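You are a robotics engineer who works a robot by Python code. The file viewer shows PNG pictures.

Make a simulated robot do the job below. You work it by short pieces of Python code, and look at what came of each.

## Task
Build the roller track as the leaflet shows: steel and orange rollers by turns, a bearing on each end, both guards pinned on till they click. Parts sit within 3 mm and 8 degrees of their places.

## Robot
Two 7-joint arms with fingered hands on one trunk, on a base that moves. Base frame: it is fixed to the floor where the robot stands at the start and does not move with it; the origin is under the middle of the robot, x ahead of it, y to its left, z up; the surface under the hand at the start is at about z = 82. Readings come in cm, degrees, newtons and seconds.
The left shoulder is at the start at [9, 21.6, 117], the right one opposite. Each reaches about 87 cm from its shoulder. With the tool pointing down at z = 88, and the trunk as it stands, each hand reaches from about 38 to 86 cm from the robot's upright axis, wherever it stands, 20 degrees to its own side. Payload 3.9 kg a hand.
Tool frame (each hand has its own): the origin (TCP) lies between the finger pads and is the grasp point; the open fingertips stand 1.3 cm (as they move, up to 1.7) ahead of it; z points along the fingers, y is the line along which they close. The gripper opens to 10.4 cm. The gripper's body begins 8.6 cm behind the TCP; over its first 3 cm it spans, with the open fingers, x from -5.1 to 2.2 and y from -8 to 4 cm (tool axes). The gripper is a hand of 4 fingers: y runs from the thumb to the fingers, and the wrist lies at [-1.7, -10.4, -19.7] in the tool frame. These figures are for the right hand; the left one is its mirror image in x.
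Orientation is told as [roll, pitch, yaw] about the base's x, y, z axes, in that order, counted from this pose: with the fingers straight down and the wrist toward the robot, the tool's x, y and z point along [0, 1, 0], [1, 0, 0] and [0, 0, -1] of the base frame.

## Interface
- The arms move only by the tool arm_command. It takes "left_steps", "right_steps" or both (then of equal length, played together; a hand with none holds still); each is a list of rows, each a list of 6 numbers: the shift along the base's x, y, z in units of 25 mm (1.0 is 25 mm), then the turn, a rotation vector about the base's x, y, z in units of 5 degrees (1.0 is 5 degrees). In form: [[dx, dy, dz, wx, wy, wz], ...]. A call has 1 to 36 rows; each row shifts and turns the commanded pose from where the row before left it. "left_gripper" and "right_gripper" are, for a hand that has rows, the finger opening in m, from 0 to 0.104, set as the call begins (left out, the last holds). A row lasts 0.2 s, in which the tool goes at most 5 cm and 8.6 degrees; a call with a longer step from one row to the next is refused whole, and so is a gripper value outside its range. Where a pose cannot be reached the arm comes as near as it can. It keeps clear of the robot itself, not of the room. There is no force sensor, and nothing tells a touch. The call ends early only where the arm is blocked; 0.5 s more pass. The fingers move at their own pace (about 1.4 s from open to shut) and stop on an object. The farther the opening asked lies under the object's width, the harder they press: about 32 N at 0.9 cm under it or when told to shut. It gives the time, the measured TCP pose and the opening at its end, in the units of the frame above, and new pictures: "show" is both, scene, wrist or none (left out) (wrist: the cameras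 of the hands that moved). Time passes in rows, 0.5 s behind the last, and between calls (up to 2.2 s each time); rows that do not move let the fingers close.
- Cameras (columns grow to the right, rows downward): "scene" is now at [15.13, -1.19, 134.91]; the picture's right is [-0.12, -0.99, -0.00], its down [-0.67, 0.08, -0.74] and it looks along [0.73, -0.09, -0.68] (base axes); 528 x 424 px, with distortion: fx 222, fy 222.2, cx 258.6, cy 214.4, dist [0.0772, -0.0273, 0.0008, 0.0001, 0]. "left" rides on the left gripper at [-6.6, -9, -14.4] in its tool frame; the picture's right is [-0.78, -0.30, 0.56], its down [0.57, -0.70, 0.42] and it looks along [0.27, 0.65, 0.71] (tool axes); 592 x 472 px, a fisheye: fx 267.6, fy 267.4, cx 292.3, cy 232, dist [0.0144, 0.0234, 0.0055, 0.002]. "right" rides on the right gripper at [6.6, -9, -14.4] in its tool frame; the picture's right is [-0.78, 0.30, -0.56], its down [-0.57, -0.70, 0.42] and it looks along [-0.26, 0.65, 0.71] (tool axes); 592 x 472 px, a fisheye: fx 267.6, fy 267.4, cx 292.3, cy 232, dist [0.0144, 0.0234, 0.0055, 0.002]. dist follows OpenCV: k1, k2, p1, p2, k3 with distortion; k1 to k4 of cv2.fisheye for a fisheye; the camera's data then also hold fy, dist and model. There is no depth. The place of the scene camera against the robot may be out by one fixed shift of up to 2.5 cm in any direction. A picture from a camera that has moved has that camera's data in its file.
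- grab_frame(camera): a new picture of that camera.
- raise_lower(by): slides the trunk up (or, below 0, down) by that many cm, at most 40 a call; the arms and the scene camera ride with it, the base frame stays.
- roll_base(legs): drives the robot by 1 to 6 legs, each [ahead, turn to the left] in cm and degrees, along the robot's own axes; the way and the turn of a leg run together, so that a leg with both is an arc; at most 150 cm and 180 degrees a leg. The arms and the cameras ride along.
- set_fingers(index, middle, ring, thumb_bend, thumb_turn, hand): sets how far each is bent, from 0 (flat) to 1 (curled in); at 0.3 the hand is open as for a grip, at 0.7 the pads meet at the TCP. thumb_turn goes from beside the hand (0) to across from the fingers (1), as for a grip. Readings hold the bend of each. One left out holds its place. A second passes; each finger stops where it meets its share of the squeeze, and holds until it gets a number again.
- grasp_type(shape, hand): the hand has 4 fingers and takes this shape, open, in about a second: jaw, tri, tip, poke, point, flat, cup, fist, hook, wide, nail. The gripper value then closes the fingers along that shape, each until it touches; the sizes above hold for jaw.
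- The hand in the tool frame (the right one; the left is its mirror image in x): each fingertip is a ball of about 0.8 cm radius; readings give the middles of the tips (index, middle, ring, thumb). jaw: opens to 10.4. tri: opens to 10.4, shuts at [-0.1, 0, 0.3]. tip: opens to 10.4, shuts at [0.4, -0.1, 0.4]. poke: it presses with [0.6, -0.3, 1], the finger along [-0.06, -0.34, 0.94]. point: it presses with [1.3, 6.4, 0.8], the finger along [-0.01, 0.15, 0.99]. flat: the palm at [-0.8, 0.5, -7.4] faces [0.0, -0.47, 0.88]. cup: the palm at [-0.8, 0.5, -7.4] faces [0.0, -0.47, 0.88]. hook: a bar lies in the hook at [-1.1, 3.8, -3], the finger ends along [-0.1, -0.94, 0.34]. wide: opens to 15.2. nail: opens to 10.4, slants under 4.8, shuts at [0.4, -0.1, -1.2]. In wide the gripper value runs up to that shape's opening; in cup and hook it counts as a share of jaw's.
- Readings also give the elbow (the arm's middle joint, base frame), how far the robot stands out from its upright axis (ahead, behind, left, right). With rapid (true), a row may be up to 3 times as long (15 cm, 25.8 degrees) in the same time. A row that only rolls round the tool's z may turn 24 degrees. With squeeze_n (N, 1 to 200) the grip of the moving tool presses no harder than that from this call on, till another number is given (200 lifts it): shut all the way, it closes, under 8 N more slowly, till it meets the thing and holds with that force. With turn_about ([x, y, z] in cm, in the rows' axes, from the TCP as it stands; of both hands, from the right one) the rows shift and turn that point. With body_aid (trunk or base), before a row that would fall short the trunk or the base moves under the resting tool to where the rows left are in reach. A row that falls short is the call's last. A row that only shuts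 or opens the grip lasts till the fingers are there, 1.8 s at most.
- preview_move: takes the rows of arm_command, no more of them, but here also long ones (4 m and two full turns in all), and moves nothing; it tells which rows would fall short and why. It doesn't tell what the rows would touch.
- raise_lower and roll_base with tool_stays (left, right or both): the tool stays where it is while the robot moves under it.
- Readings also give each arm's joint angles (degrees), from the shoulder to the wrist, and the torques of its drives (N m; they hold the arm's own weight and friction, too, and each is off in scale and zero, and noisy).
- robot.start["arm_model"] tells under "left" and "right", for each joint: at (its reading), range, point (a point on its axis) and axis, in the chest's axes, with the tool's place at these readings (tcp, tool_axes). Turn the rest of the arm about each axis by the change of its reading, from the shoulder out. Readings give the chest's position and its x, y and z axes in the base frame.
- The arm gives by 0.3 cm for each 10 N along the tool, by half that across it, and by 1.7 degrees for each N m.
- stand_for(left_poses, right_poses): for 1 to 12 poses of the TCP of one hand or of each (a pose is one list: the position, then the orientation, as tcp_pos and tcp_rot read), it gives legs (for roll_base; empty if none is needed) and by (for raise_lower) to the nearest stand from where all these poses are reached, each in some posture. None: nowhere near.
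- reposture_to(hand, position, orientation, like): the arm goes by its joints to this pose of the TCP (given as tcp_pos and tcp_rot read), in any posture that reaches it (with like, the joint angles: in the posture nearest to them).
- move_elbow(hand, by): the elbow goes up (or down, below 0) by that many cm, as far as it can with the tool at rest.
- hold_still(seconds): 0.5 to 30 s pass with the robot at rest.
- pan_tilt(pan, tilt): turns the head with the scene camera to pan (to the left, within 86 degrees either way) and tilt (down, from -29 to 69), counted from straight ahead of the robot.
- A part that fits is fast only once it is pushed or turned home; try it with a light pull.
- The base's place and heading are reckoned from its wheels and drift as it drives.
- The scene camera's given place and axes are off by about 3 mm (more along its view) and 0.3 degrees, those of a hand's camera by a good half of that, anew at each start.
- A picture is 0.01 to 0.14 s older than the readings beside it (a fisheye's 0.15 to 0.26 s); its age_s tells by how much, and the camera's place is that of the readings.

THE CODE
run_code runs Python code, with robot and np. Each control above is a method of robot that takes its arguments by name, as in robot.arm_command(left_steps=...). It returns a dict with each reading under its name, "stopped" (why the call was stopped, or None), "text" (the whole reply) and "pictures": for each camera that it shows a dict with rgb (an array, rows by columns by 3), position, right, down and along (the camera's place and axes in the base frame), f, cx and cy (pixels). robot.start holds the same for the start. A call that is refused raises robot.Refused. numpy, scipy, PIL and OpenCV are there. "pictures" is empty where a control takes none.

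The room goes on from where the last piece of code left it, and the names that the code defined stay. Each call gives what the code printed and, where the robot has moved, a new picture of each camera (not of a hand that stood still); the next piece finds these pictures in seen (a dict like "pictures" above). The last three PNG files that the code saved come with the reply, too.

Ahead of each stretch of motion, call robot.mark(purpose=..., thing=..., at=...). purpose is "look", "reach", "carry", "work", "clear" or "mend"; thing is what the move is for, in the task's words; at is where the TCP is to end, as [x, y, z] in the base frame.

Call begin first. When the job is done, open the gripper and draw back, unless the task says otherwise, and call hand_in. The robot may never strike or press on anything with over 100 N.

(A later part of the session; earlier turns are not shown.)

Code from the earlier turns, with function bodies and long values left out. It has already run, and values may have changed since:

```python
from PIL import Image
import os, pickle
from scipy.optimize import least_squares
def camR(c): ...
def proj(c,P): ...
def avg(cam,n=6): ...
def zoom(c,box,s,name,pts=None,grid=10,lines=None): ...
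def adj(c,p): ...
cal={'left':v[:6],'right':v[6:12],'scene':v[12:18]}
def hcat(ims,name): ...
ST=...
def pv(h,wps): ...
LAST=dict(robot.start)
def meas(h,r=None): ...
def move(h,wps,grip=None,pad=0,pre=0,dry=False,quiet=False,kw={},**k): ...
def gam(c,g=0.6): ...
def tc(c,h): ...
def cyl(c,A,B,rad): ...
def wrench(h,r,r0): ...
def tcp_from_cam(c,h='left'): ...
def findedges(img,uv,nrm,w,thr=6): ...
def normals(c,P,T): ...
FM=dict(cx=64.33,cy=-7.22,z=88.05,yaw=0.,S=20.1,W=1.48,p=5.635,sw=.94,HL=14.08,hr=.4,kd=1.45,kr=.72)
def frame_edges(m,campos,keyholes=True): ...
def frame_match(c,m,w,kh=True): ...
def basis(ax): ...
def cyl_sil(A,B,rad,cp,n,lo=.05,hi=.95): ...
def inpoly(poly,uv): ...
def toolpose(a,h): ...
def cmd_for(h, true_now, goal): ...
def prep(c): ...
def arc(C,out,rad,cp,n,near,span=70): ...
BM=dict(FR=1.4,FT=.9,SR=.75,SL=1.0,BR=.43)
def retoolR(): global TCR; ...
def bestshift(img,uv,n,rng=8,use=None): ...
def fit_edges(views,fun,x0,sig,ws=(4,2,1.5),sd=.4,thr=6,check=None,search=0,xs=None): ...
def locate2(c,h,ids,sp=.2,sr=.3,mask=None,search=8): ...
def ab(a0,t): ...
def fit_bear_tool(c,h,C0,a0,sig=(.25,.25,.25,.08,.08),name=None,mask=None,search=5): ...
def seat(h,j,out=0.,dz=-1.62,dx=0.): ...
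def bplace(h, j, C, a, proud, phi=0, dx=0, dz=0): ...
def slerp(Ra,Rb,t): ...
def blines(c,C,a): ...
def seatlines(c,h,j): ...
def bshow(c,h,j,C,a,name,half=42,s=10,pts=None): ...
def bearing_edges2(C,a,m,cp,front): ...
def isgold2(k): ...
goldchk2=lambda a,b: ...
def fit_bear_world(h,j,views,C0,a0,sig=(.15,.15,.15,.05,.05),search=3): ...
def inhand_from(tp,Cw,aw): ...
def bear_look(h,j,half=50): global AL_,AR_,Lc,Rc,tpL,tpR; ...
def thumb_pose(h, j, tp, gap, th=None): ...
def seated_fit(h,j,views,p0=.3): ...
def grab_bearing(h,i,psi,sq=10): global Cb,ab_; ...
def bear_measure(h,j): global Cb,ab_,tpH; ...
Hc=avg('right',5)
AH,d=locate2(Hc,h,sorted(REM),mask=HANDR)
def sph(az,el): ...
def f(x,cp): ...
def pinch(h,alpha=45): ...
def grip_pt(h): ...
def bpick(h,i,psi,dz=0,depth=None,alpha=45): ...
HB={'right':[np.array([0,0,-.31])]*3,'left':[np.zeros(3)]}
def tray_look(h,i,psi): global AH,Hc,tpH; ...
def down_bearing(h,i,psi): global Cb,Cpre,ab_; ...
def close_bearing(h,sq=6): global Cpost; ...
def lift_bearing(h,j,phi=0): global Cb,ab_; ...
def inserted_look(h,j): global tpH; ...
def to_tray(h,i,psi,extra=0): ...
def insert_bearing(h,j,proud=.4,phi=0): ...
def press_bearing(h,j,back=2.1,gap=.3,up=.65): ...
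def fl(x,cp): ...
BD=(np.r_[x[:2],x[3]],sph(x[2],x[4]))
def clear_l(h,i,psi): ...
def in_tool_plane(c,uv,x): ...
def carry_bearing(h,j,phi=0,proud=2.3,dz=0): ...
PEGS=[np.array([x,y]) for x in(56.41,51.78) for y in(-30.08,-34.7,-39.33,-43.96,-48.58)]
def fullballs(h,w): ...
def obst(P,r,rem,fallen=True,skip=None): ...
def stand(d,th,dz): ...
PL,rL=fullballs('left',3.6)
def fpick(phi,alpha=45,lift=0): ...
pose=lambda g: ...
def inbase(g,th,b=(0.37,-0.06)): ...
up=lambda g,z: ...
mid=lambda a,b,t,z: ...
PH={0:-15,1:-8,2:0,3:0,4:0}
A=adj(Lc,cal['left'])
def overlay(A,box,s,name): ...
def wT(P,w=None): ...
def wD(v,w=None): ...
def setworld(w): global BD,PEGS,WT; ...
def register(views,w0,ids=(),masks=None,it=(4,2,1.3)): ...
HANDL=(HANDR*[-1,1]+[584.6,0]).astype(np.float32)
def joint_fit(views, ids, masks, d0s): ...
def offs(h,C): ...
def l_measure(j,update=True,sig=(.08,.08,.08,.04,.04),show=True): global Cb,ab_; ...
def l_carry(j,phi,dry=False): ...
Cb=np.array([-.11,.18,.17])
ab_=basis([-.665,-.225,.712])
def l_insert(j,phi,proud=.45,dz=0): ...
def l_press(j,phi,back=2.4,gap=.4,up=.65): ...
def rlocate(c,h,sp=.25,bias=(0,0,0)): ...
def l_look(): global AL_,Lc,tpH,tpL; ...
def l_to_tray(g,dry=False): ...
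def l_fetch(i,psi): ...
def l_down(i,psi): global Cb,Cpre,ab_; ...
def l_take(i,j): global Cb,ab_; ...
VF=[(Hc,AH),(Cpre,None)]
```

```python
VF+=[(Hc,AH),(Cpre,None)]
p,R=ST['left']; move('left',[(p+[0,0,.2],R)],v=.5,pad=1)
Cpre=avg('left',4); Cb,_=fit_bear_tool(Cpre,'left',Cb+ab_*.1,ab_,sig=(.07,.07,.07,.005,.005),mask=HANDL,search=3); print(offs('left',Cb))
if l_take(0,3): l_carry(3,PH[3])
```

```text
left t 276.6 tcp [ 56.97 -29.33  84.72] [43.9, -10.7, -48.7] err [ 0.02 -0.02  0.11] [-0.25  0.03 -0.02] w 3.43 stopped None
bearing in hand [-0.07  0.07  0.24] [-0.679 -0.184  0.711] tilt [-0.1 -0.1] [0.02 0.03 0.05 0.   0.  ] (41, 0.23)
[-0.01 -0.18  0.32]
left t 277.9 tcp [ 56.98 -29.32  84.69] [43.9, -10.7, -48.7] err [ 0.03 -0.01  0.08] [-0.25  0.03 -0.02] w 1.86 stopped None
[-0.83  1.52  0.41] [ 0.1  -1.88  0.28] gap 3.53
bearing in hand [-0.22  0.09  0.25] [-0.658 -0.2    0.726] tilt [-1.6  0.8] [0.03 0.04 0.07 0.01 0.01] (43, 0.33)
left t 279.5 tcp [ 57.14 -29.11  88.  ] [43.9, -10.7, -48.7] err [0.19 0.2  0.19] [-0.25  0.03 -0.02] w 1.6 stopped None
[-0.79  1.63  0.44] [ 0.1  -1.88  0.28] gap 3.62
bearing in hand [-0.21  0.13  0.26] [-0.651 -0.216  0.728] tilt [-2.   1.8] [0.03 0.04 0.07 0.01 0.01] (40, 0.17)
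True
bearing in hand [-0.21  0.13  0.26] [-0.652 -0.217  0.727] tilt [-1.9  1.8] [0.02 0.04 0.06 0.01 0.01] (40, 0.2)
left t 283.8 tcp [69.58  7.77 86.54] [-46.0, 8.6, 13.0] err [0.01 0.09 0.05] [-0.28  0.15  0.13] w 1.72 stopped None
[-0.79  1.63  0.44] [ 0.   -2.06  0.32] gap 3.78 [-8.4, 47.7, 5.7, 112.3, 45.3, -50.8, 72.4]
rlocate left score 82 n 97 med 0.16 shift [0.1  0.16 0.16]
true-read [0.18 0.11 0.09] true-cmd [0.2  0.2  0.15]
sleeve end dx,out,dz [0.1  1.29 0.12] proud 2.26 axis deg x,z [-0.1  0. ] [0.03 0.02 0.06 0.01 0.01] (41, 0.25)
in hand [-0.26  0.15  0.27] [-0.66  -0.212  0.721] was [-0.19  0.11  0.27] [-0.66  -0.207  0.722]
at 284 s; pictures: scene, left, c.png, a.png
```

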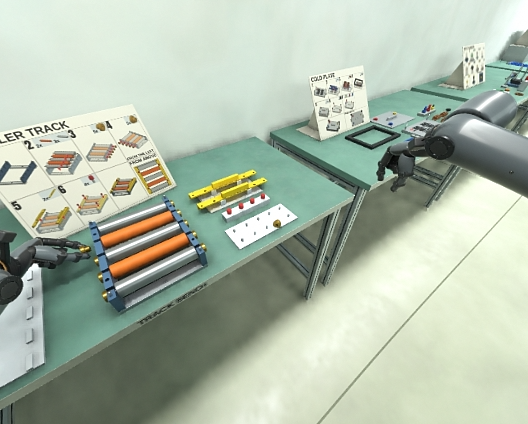

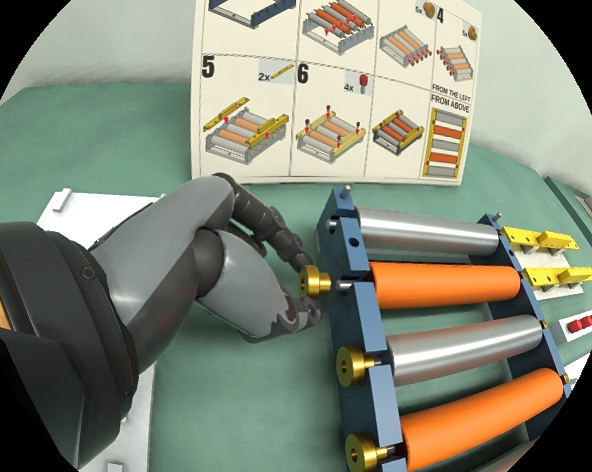

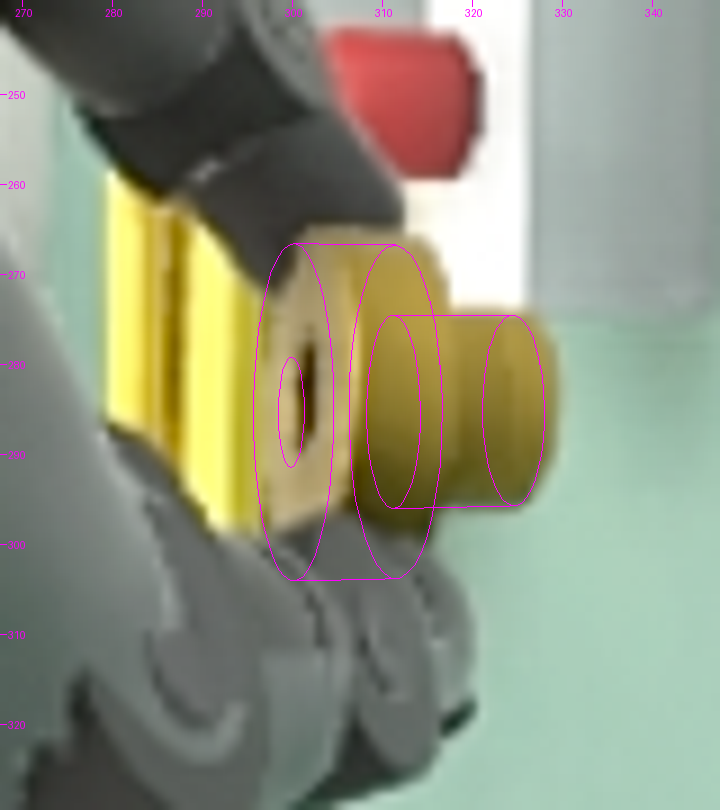

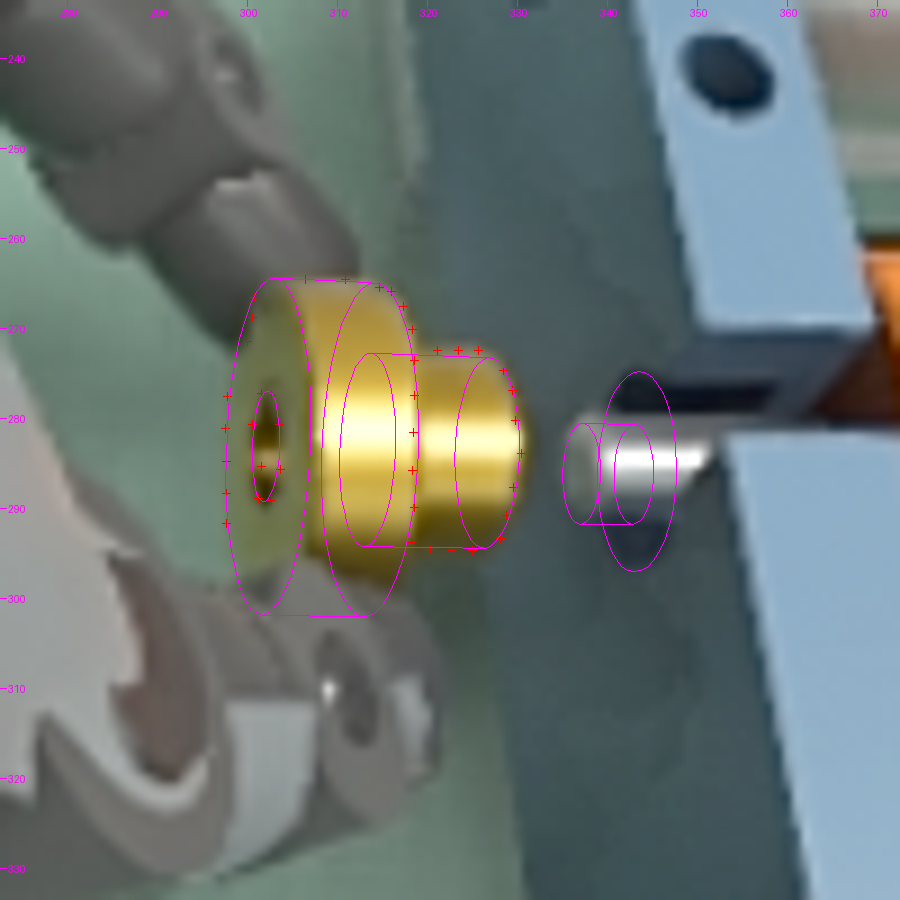

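```python
l_insert(3,PH[3],proud=.4)
```

```text
left t 285.7 tcp [69.56  6.06 86.43] [-46.0, 8.6, 13.0] err [0.06 0.21 0.04] [-0.29  0.02  0.12] w 1.71 stopped None
[-0.84  1.63  0.47] [ 0.17 -1.88  0.24] [-2.   1.5  0.8]
rlocate left score 81 n 95 med 0.15 shift [0.22 0.15 0.12]
true-read [0.22 0.12 0.07] true-cmd [0.28 0.33 0.11]
by hand: proud 0.56 [ 0.07  1.36 -0.02]
sleeve end dx,out,dz [ 0.05 -0.37 -0.02] proud 0.6 axis deg x,z [-1.3  0.4] [0.03 0.02 0.05 0.01 0.01] (35, 0.34)
at 286 s; pictures: scene, left, a.png
```

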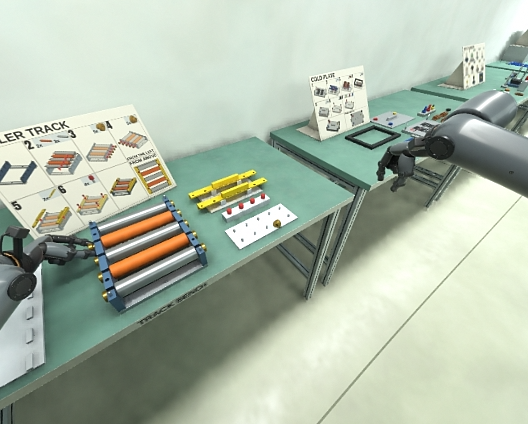

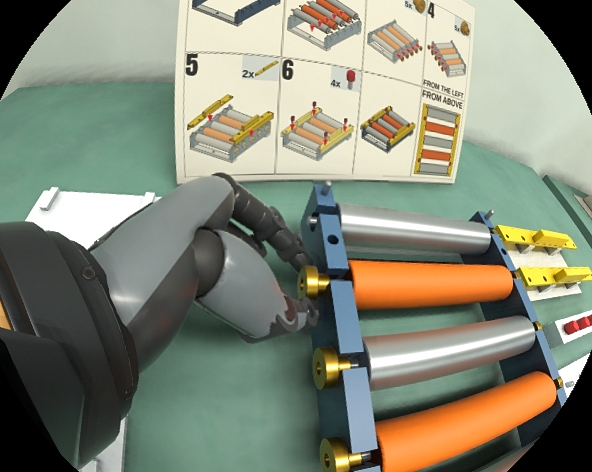

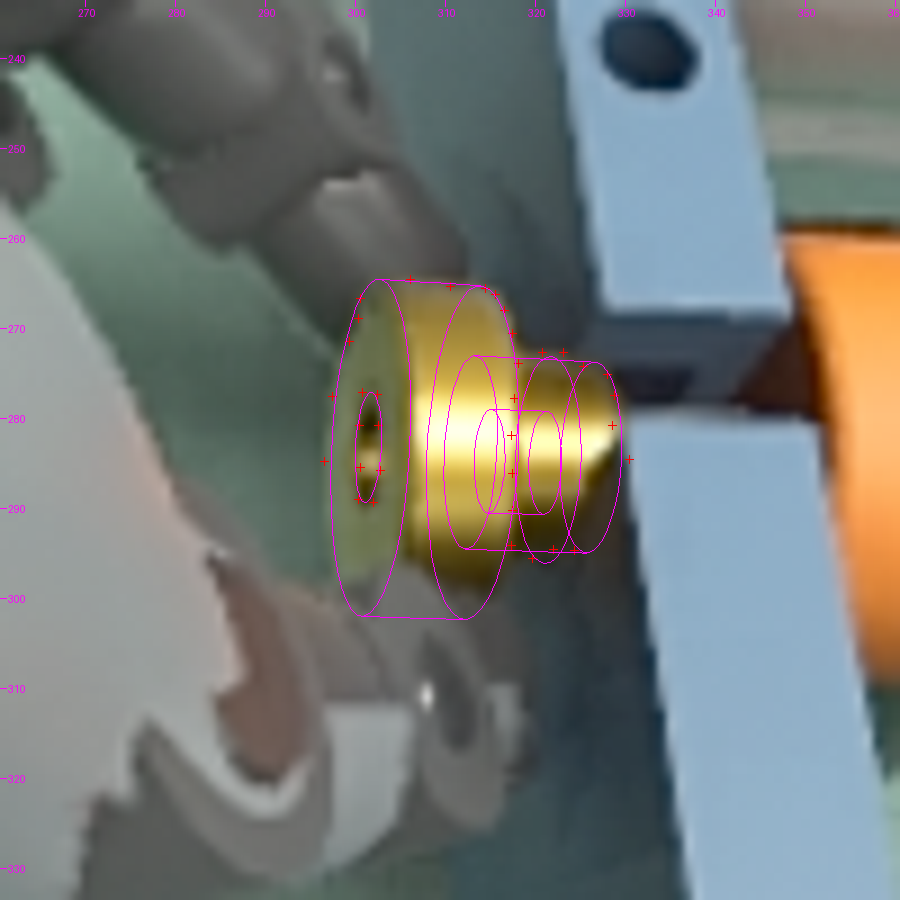

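```python
l_press(3,PH[3])
def lying_edges(C,a,cp):
    return bearing_edges2(C,a,BM,cp,(cp-C)@a>0)
```

```text
left t 289.7 tcp [72.26  6.69 86.87] [-45.9, 8.4, 12.9] err [ 0.14  0.4  -0.04] [-0.14 -0.15  0.  ] w 3.43 stopped None
[0.11, -2.48, 0.33] [-7.4  6.7  0.4]
rlocate left score 79 n 91 med 0.16 shift [0.13 0.17 0.05]
true-read [0.18 0.17 0.1 ] true-cmd [0.32 0.57 0.07]
bearing left 3 proud [0.04 0.06 0.  ] (20, 0.32) 13
thumb rel seat [0.11 1.66 0.53]
at 290 s; pictures: scene, left, a.png
```

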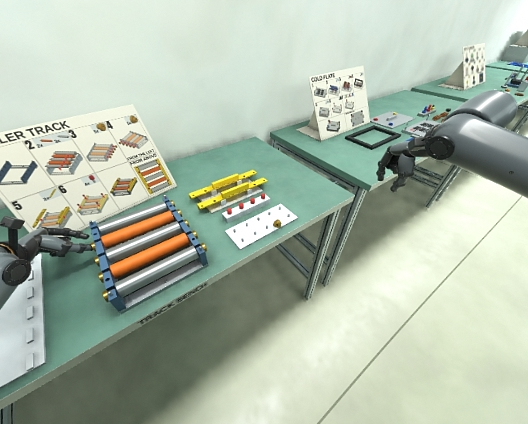

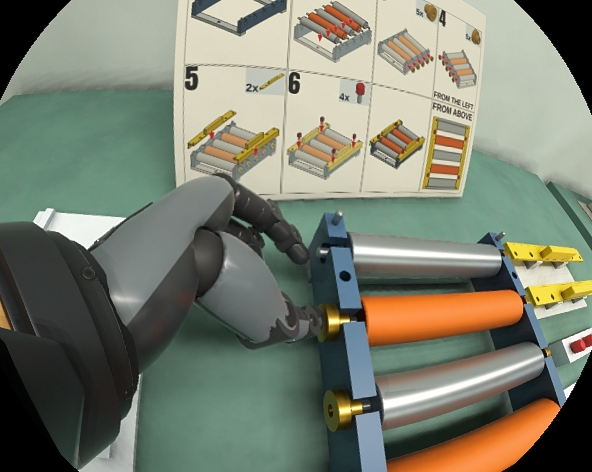

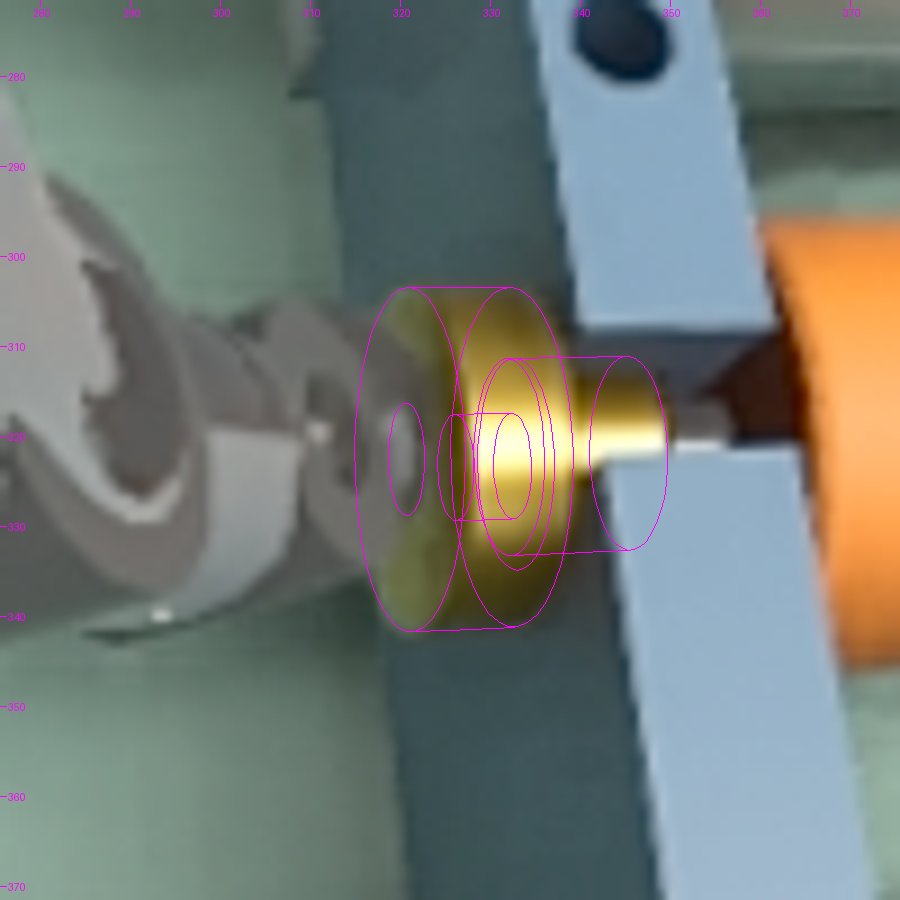

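```python
def fit_lying(views,C0,a0,sig=(.2,.2,.1,.1,.03),search=3):
    fr={tuple(c['position']):(c['position']-C0)@a0>0 for c,_ in views}; u0=basis(np.cross([0,0,1],a0))
    aa=lambda x: basis(a0+x[3]*u0+np.array([0,0,x[4]]))
    f=lambda x,cp: bearing_edges2(x[:3],aa(x),BM,cp,fr[tuple(cp)])
    x,sg,q,M=fit_edges(views,f,np.r_[C0,0,0],sig,ws=(2.5,2,1.5),sd=.5,thr=4,check=goldchk2,search=search)
    C,a=x[:3],aa(x); print('lying',np.round(C,2),np.round(a,3),'az',round(np.degrees(np.arctan2(a[1],a[0])),1),np.round(sg,2),q); return C,a,M
print(BD)
V=[(A,None),(VF[0][1],None),(VF[2][1],None)]
C,a,M=fit_lying(V,BD[0],basis(BD[1]*[1,1,0]))
ims=[]
for (c,_),m in zip(V,M):
    cx,cy=proj(c,C+a*.6)[0].astype(int); zoom(gam(c,.8),(cx-45,cy-45,cx+45,cy+45),6,'b.png',lines=blines(c,C,a),pts=m[0][m[2]]); ims.append(Image.open('b.png').copy())
hcat(ims,'a.png'); os.remove('b.png')
BD=(C,a)
for al in(45,52):
  for phi in(5,8,12):
    p,R=fpick(phi,al); P=p+PL@R.T; D=obst(P,rL,[],fallen=False); 
    ontray=(P[:,0]>50.2); t=np.where(ontray,82.35,81.95); k=np.argmin(P[:,2]-t-rL)
    print(al,phi,{a_:round(float(b),2) for a_,b in D.items()},'floor',round((P[:,2]-t-rL).min(),2),k,np.round(P[k],1))
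    if phi==8: l_to_tray(up((p,R),3.5),dry=True); pv('left',[(ST['left'][0]+[0,2,7],ST['left'][1]),up((p,R),7),up((p,R),-.4)])
```

```text
(array([ 50.83340902, -41.34837626,  83.50141147]), array([ 0.66753559, -0.74347209,  0.04056468]))
lying [ 50.71 -41.27  83.58] [ 0.676 -0.736  0.033] az -47.4 [0.01 0.01 0.01 0.01 0.01] (138, 0.3)
45 5 {'peg': -0.01, 'pins': 7.72, 'frame': 14.89} floor 0.41 35 [ 48.5 -36.1  83.4]
45 8 {'peg': 0.13, 'pins': 7.79, 'frame': 15.0} floor 0.51 35 [ 48.5 -36.1  83.5]
23 rows every row is in reach
left fingertips at the last pose, as now bent (base frame): [[52.9, -39.7, 87.9], [47.3, -38.8, 89.9], [45.6, -38.0, 89.1], [49.4, -43.1, 87.2]]
left (array([ 50.4767162 , -41.19599196,  83.27005306]), array([[-0.55862232,  0.60023265,  0.57241757],
       [ 0.41476215,  0.79981   , -0.4339082 ],
       [-0.71827116, -0.00497366, -0.6957455 ]])) -> every row is in reach
left fingertips at the last pose, as now bent (base frame): [[52.8, -39.7, 83.7], [47.2, -38.9, 85.8], [45.4, -38.1, 85.0], [49.2, -43.2, 83.1]]
45 12 {'peg': 0.32, 'pins': 7.89, 'frame': 15.15} floor 0.4 15 [ 49.  -43.5  83.3]
52 5 {'peg': 0.04, 'pins': 7.68, 'frame': 15.14} floor 0.71 15 [ 49.  -43.5  83.6]
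52 8 {'peg': 0.18, 'pins': 7.76, 'frame': 15.29} floor 0.57 15 [ 49.  -43.5  83.5]
23 rows every row is in reach
left fingertips at the last pose, as now bent (base frame): [[52.9, -39.7, 87.9], [47.5, -39.2, 90.4], [45.7, -38.3, 89.8], [49.4, -43.2, 87.2]]
left (array([ 50.4691906 , -41.20091619,  83.33319063]), array([[-0.62138243,  0.58707531,  0.51887037],
       [ 0.46488674,  0.8093288 , -0.3589808 ],
       [-0.6306855 ,  0.01815159, -0.77582622]])) -> every row is in reach
left fingertips at the last pose, as now bent (base frame): [[52.8, -39.7, 83.7], [47.3, -39.2, 86.3], [45.5, -38.3, 85.7], [49.2, -43.2, 83.1]]
52 12 {'peg': 0.36, 'pins': 7.88, 'frame': 15.5} floor 0.38 15 [ 49.  -43.5  83.3]
at 290 s; pictures: scene, a.png
```

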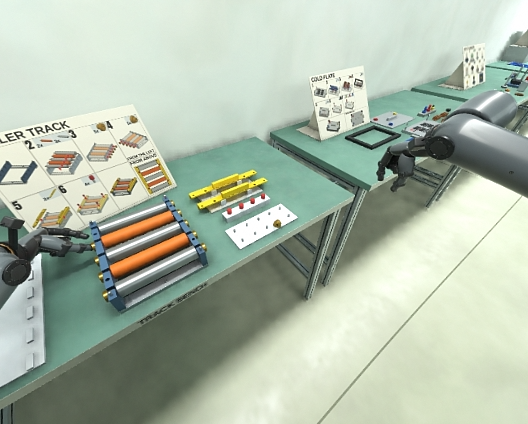

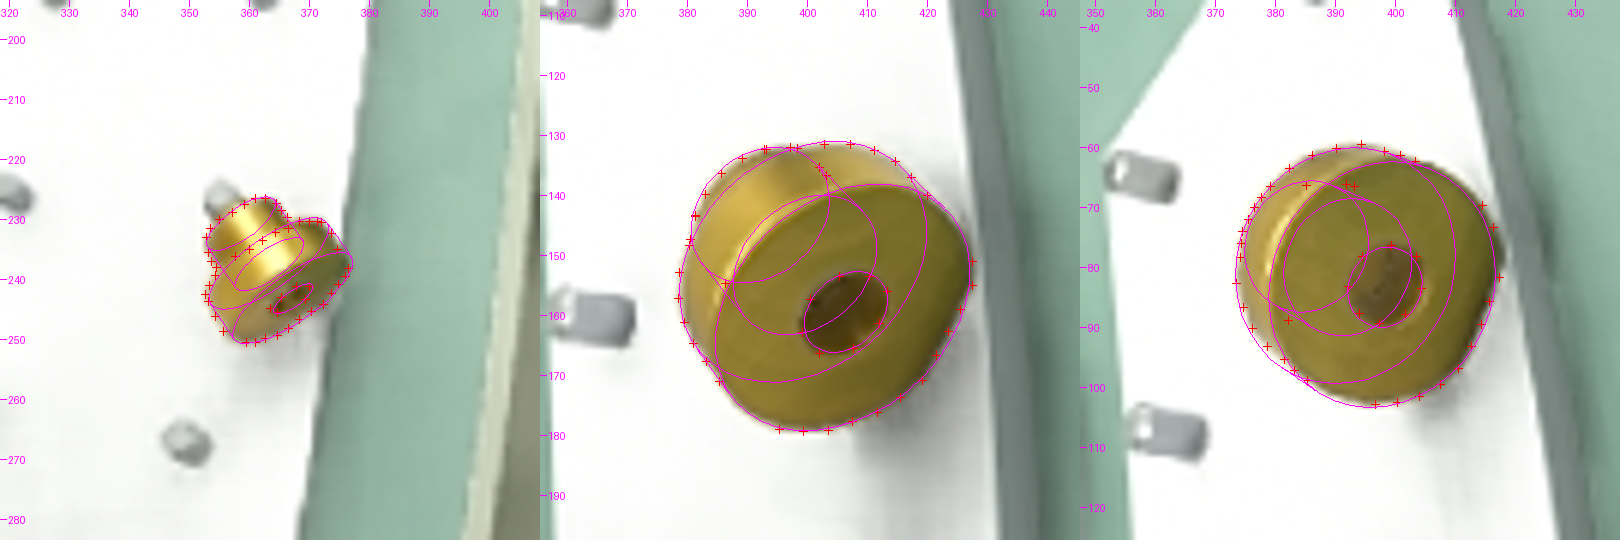

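```python
GF=fpick(10)
robot.mark(purpose='mend',thing='bearing that tipped over',at=[float(x) for x in np.round(GF[0],1)])
HB['left']=[np.array([-.1,.05,-.1])]
l_to_tray(up(GF,3.5)); print(LAST['left_joint angles'])
def peg_edges(cp):
    E=[cyl_sil(np.r_[q,82.45],np.r_[q,83.15],.35,cp,2,.2,.8) for q in PEGS]; return np.vstack([e[0] for e in E]),np.vstack([e[1] for e in E])
def lying_look(name='a.png'):
    global Hc,AH,tpH
    Hc=avg('left',5); a0=adj(Hc,cal['left'])
    def f(d,cp):
        a=adj(Hc,cal['left']+d); P,T=bearing_edges2(BD[0],BD[1],BM,a0['position'],False); P2,T2=peg_edges(a0['position']); P=np.vstack([P,P2]);T=np.vstack([T,T2])
        Q=camR(a0).T@camR(a); return (P-a['position'])@Q.T+a0['position'],T@Q.T
    d,sg,q,M=fit_edges([(a0,HANDL)],f,np.zeros(6),[.25]*3+[.25]*3,ws=(2.5,2,1.5),sd=.6,thr=4,search=8)
    AH=adj(Hc,cal['left']+d); tpH=toolpose(AH,'left'); print(q,np.round(d,2),np.round(sg,2),'true-read',np.round(tpH[0]-meas('left')[0],2),'true-cmd',np.round(tpH[0]-ST['left'][0],2))
    L=blines(AH,*BD)
    for q in PEGS: L+=cyl(AH,np.r_[q,82.35],np.r_[q,83.3],.35)
    zoom(gam(Hc,.8),(230,130,440,370),4.5,name,lines=L,pts=M[0][0][M[0][2]])
lying_look()
```

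```text
left t 294.9 tcp [ 50.55 -41.07  87.37] [-46.2, -1.7, 53.2] err [-0.02  0.18  0.1 ] [0.06 0.05 0.08] w 3.73 stopped None
[61.6, -9.3, -69.8, 53.0, 0.7, -102.7, 166.8]
(12, 0.09) [ 0.07 -0.03  0.05 -0.03  0.02  0.05] [0.12 0.19 0.19 0.24 0.22 0.24] true-read [ 0.23 -0.2  -0.04] true-cmd [ 0.21 -0.02  0.06]
at 295 s; pictures: scene, left, a.png
```

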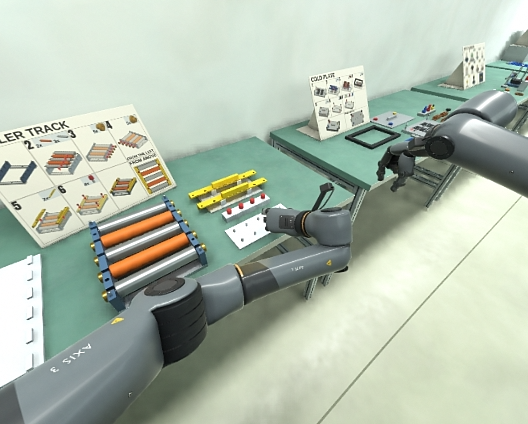

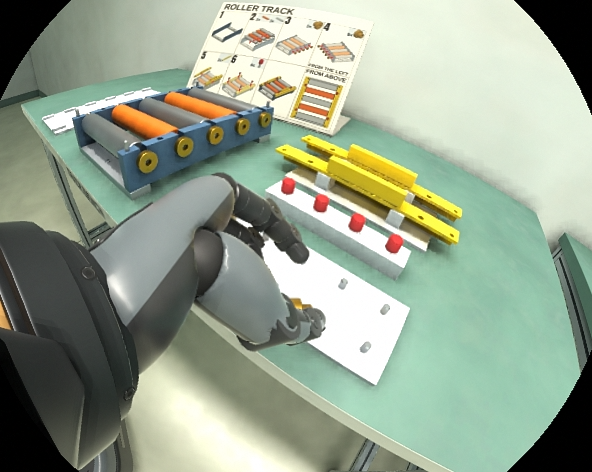

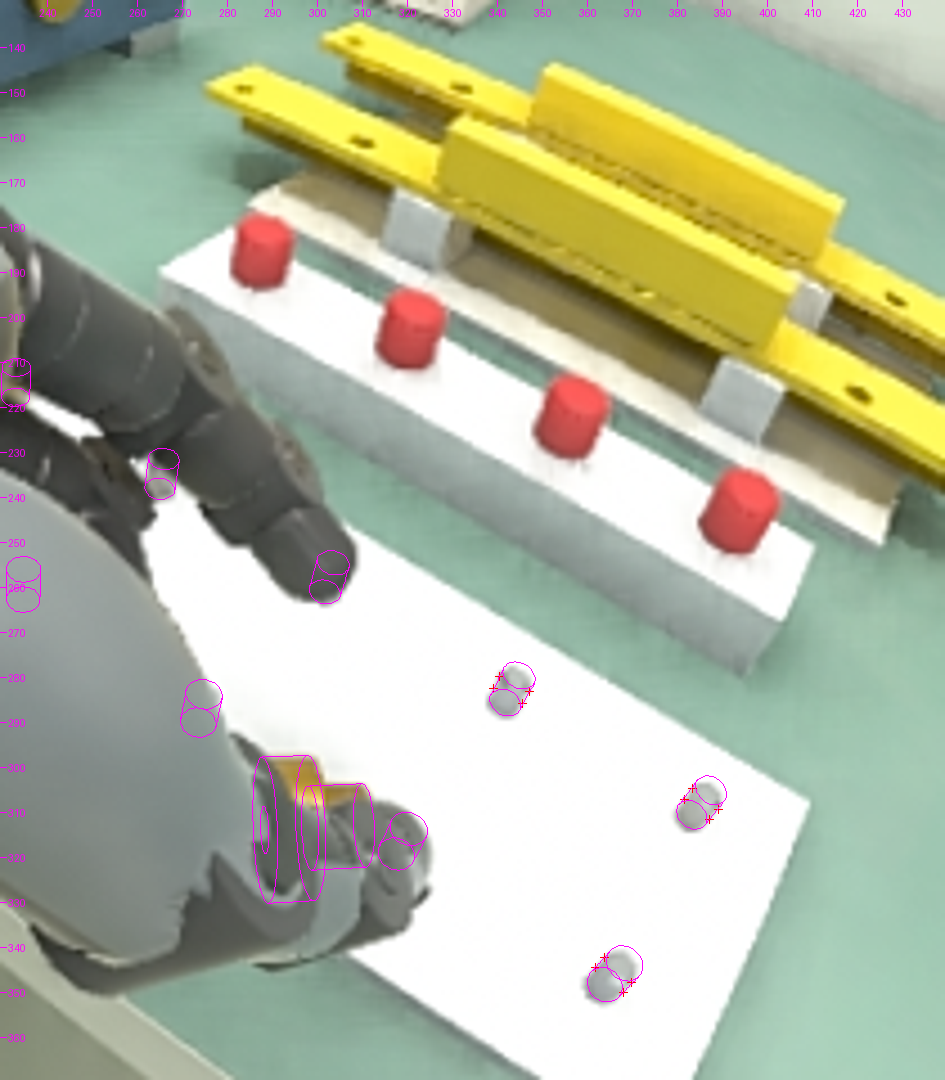

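```python
def locate_all(c,pegs,d0=np.zeros(6),sp=.25,sr=.25,h='left',mask=None):
    d=d0.copy(); prep(c)
    for w in(3,2,1.3):
        a=adj(c,cal[h]+d); e,n,ok=frame_match(a,FM,w,False); P,T=frame_edges(FM,c['position'],False); P,e,n=P[ok],e[ok],n[ok]
        E=[cyl_sil(np.r_[PEGS[k],82.45],np.r_[PEGS[k],83.1],.35,a['position'],3,.1,.9) for k in pegs]+[arc(np.r_[PEGS[k],82.35],np.array([0,0,-1.]),.35,a['position'],3,True,40) for k in pegs]
        P2=np.vstack([x[0] for x in E]);T2=np.vstack([x[1] for x in E]); uv,n2=normals(a,P2,T2); e2,ok,ca,cb=findedges(prep(c),uv,n2,min(w,2),5)
        if mask is not None: ok&=~inpoly(mask,uv)
        P=np.vstack([P,P2[ok]]);e=np.vstack([e,e2[ok]]);n=np.vstack([n,n2[ok]])
        f=lambda d: np.r_[((proj(adj(c,cal[h]+d),P)-e)*n).sum(1)/.4,d[:3]/sp,d[3:]/sr]
        s=least_squares(f,d,loss='cauchy',f_scale=1.5); d=s.x
    print('n',len(P),ok.sum(),'med',np.round(np.median(np.abs(s.fun[:-6]))*.4,2),np.round(d,2)); return adj(c,cal[h]+d)
LG1=locate_all(Hc,[3,4,9],mask=HANDL); t2=toolpose(LG1,'left'); print(np.round(t2[0]-meas('left')[0],2),np.round(t2[0]-tpH[0],2))
tpH=((t2[0]+tpH[0])/2,t2[1]); bF=tpH[0]-(meas('left')[0]+tcp_from_cam(Hc,'left')[0])/2
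g=cmd_for('left',tpH,GF); g=(g[0]+.4*(meas('left')[0]-ST['left'][0]),g[1])
r0=dict(LAST); r=move('left',[(g[0]+[0,0,2.2],g[1]),g],v=.9,pad=2); print(wrench('left',r,r0)[0])
Cpre=avg('left',5); p,R=meas('left'); p=(p+tcp_from_cam(Cpre,'left')[0])/2
Ct,at=inhand_from((p+bF,R),*BD); Cg,ag=fit_bear_tool(Cpre,'left',Ct,at,sig=(.12,.12,.12,.02,.02),mask=HANDL,search=4); print('by reading',offs('left',Ct),'fit',offs('left',Cg))
Cb,ab_=Cg,ag; T=tc(Cpre,'left'); cx,cy=proj(T,Cb+ab_*.6)[0].astype(int); zoom(gam(Cpre,.7),(cx-60,cy-60,cx+60,cy+60),7,'a.png',lines=blines(T,Cb,ab_))
```

```text
n 111 27 med 0.11 [ 0.14 -0.1   0.03 -0.01  0.11  0.12]
[ 0.27 -0.21  0.03] [ 0.04 -0.01  0.06]
left t 296.8 tcp [ 50.23 -40.83  83.51] [-46.2, -1.8, 53.0] err [-0.01  0.27 -0.1 ] [ 0.2  -0.03 -0.09] w 3.73 stopped None
[-2.5  5.8  3. ]
bearing in hand [-0.26  0.04  0.28] [-0.703 -0.202  0.682] tilt [-0.1  1.3] [0.03 0.05 0.08 0.01 0.01] (42, 0.26)
by reading [-0.08 -0.07  0.21] fit [-0.   -0.07  0.16]
at 297 s; pictures: scene, left, a.png
```

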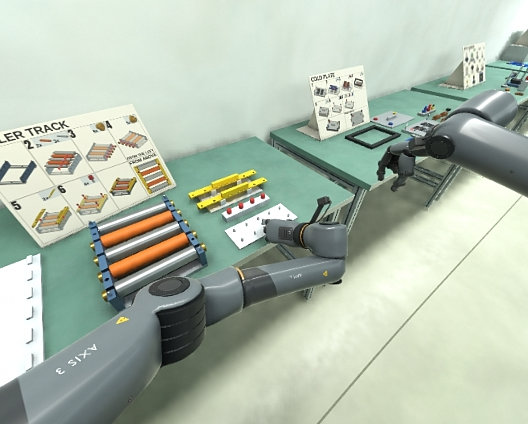

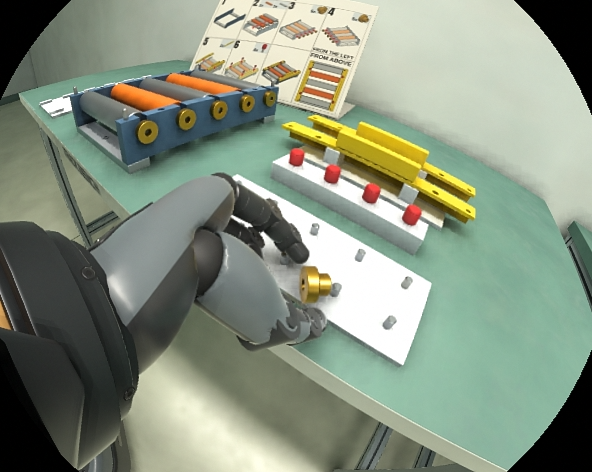

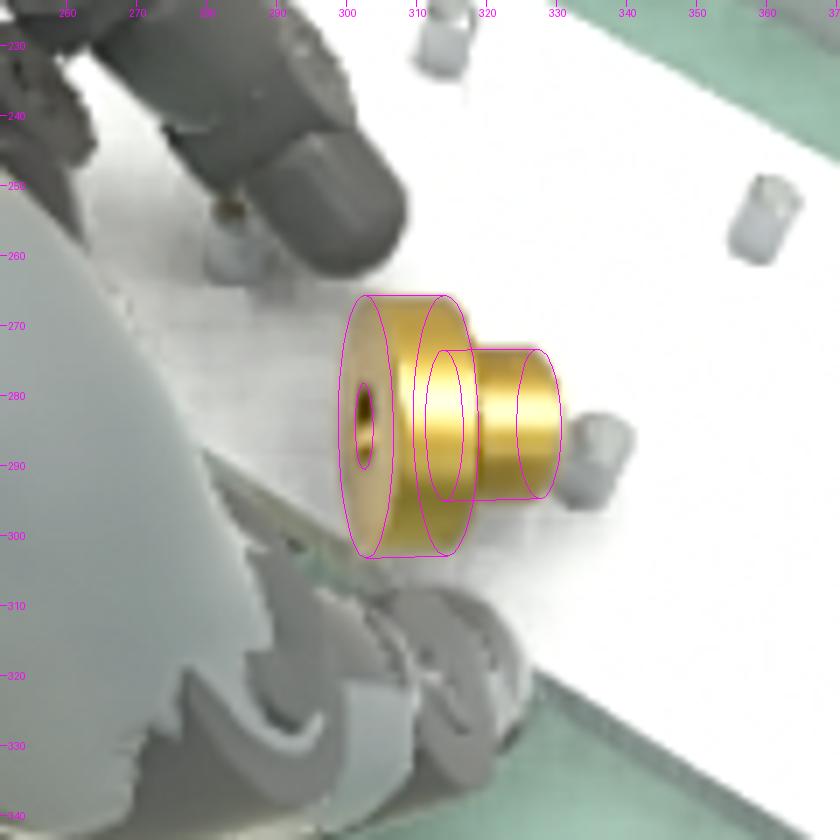

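```python
LG2=Cpre
p,R=ST['left']; corr=R@(Cb-grip_pt('left'))*1.25; print(corr)
move('left',[(p+corr,R)],v=.5,pad=1)
Cpre=avg('left',5); Cb,ab_=fit_bear_tool(Cpre,'left',grip_pt('left'),ab_,sig=(.12,.12,.12,.02,.02),mask=HANDL,search=4); print(offs('left',Cb))
T=tc(Cpre,'left'); cx,cy=proj(T,Cb+ab_*.6)[0].astype(int); zoom(gam(Cpre,.7),(cx-60,cy-60,cx+60,cy+60),6,'a.png',lines=blines(T,Cb,ab_))
```

```text
[ 0.11592949 -0.15490324  0.10260626]
left t 297.5 tcp [ 50.49 -41.19  83.81] [-46.2, -1.7, 53.2] err [0.14 0.06 0.1 ] [0.12 0.03 0.11] w 3.73 stopped None
bearing in hand [-0.    0.1   0.24] [-0.696 -0.218  0.684] tilt [-0.4  0.9] [0.03 0.05 0.08 0.01 0.01] (38, 0.33)
[ 0.   -0.23  0.37]
at 298 s; pictures: scene, a.png
```

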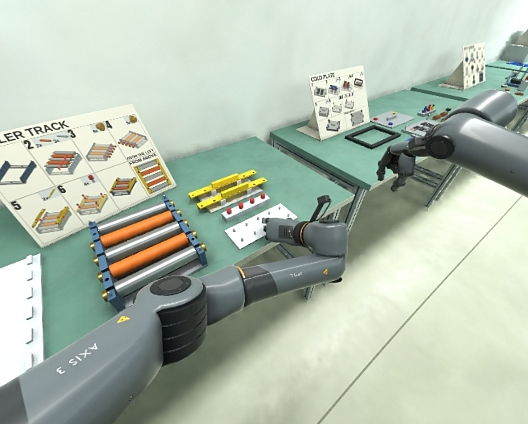

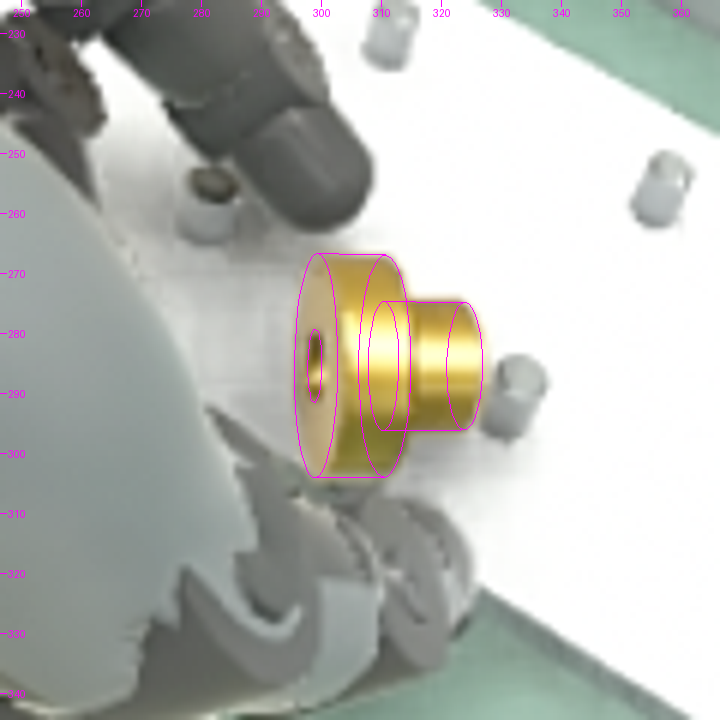

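```python
PH[4]=6
ok=l_take(99,4); print(ok,offs('left',Cb))
if ok: l_carry(4,PH[4],dry=True)
```

```text
left t 299.0 tcp [ 50.49 -41.17  83.79] [-46.2, -1.7, 53.2] err [0.14 0.08 0.08] [0.12 0.03 0.11] w 2.3 stopped None
[-0.84  1.64  0.32] [ 0.03 -1.91  0.18] gap 3.66
bearing in hand [0.06 0.22 0.13] [-0.696 -0.235  0.679] tilt [0.2 1. ] [0.03 0.05 0.07 0.01 0.01] (39, 0.23)
left t 300.6 tcp [ 50.33 -41.06  86.96] [-46.3, -1.8, 53.0] err [-0.02  0.19  0.05] [ 0.14 -0.11 -0.09] w 2.16 stopped None
[-0.84  1.64  0.32] [ 0.08 -1.81  0.21] gap 3.57
bearing in hand [0.1  0.25 0.12] [-0.675 -0.258  0.691] tilt [-1.1  2.4] [0.03 0.05 0.07 0.01 0.01] (39, 0.29)
True
bearing in hand [0.11 0.24 0.13] [-0.678 -0.251  0.691] tilt [-1.  2.] [0.02 0.04 0.06 0.01 0.01] (38, 0.31)
True [ 0.09 -0.25  0.55]
22 rows every row is in reach
left fingertips at the last pose, as now bent (base frame): [[77.0, 7.2, 86.9], [73.9, 12.3, 90.1], [73.1, 13.9, 89.2], [73.4, 7.0, 86.5]]
at 301 s; pictures: scene, left, a.png, c.png
```

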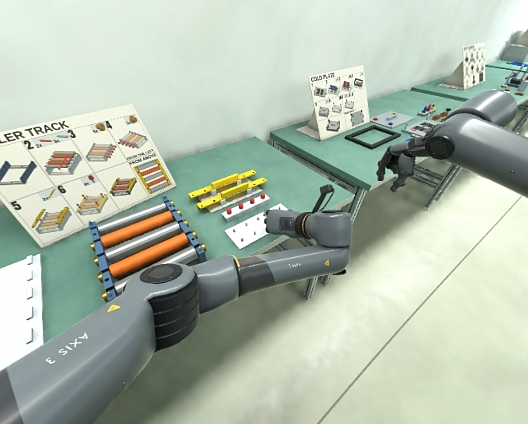

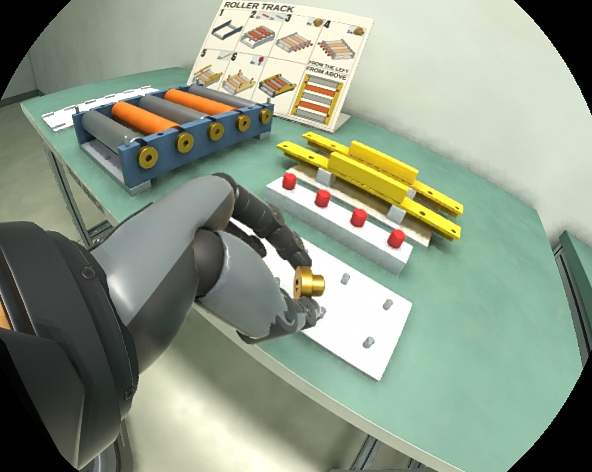

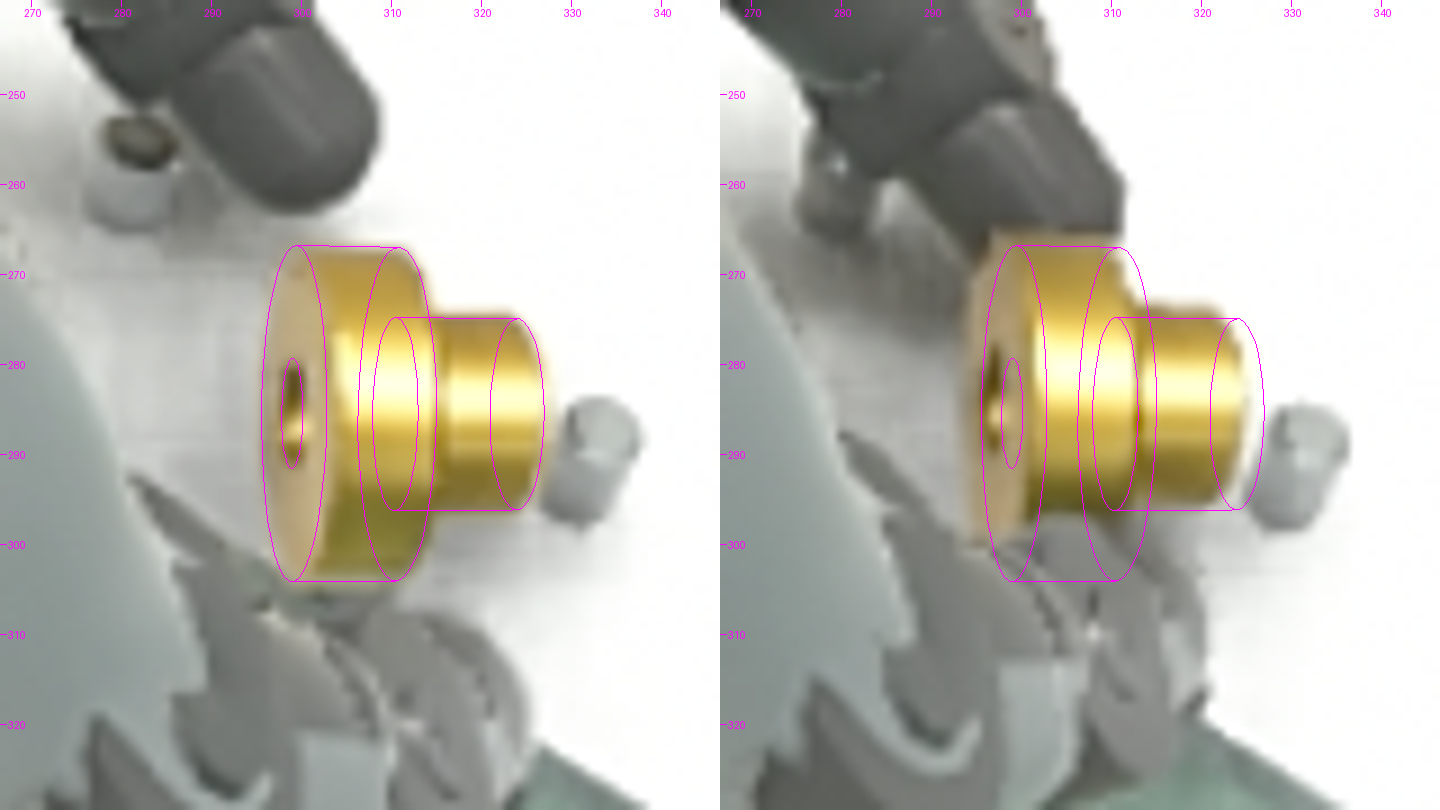

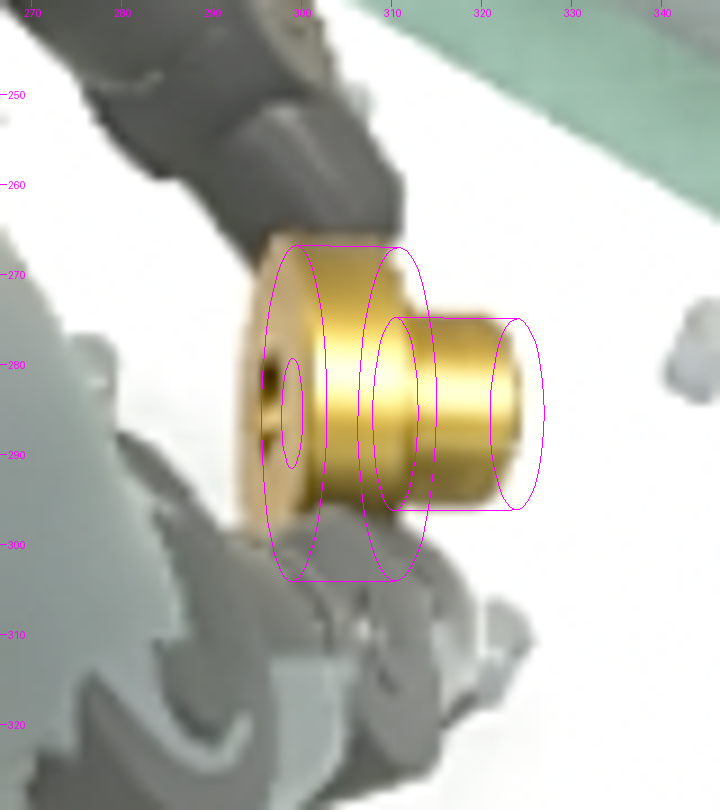

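```python
l_carry(4,PH[4])
```

```text
left t 305.7 tcp [75.2   7.49 86.79] [-44.9, 2.1, 15.0] err [0.05 0.07 0.19] [-0.19 -0.05  0.24] w 2.27 stopped None
[-0.84  1.64  0.32] [-0.01 -1.96  0.2 ] gap 3.7 [8.0, 83.7, -34.9, 101.0, 27.2, -18.9, 120.6]
rlocate left score 63 n 73 med 0.13 shift [0.03 0.22 0.07]
true-read [0.12 0.18 0.04] true-cmd [0.16 0.26 0.23]
sleeve end dx,out,dz [0.03 1.34 0.21] proud 2.31 axis deg x,z [-0.5  0.7] [0.04 0.02 0.06 0.01 0.01] (37, 0.28)
in hand [0.06 0.24 0.14] [-0.689 -0.252  0.679] was [0.12 0.22 0.13] [-0.684 -0.241  0.689]
at 306 s; pictures: scene, left, a.png
```

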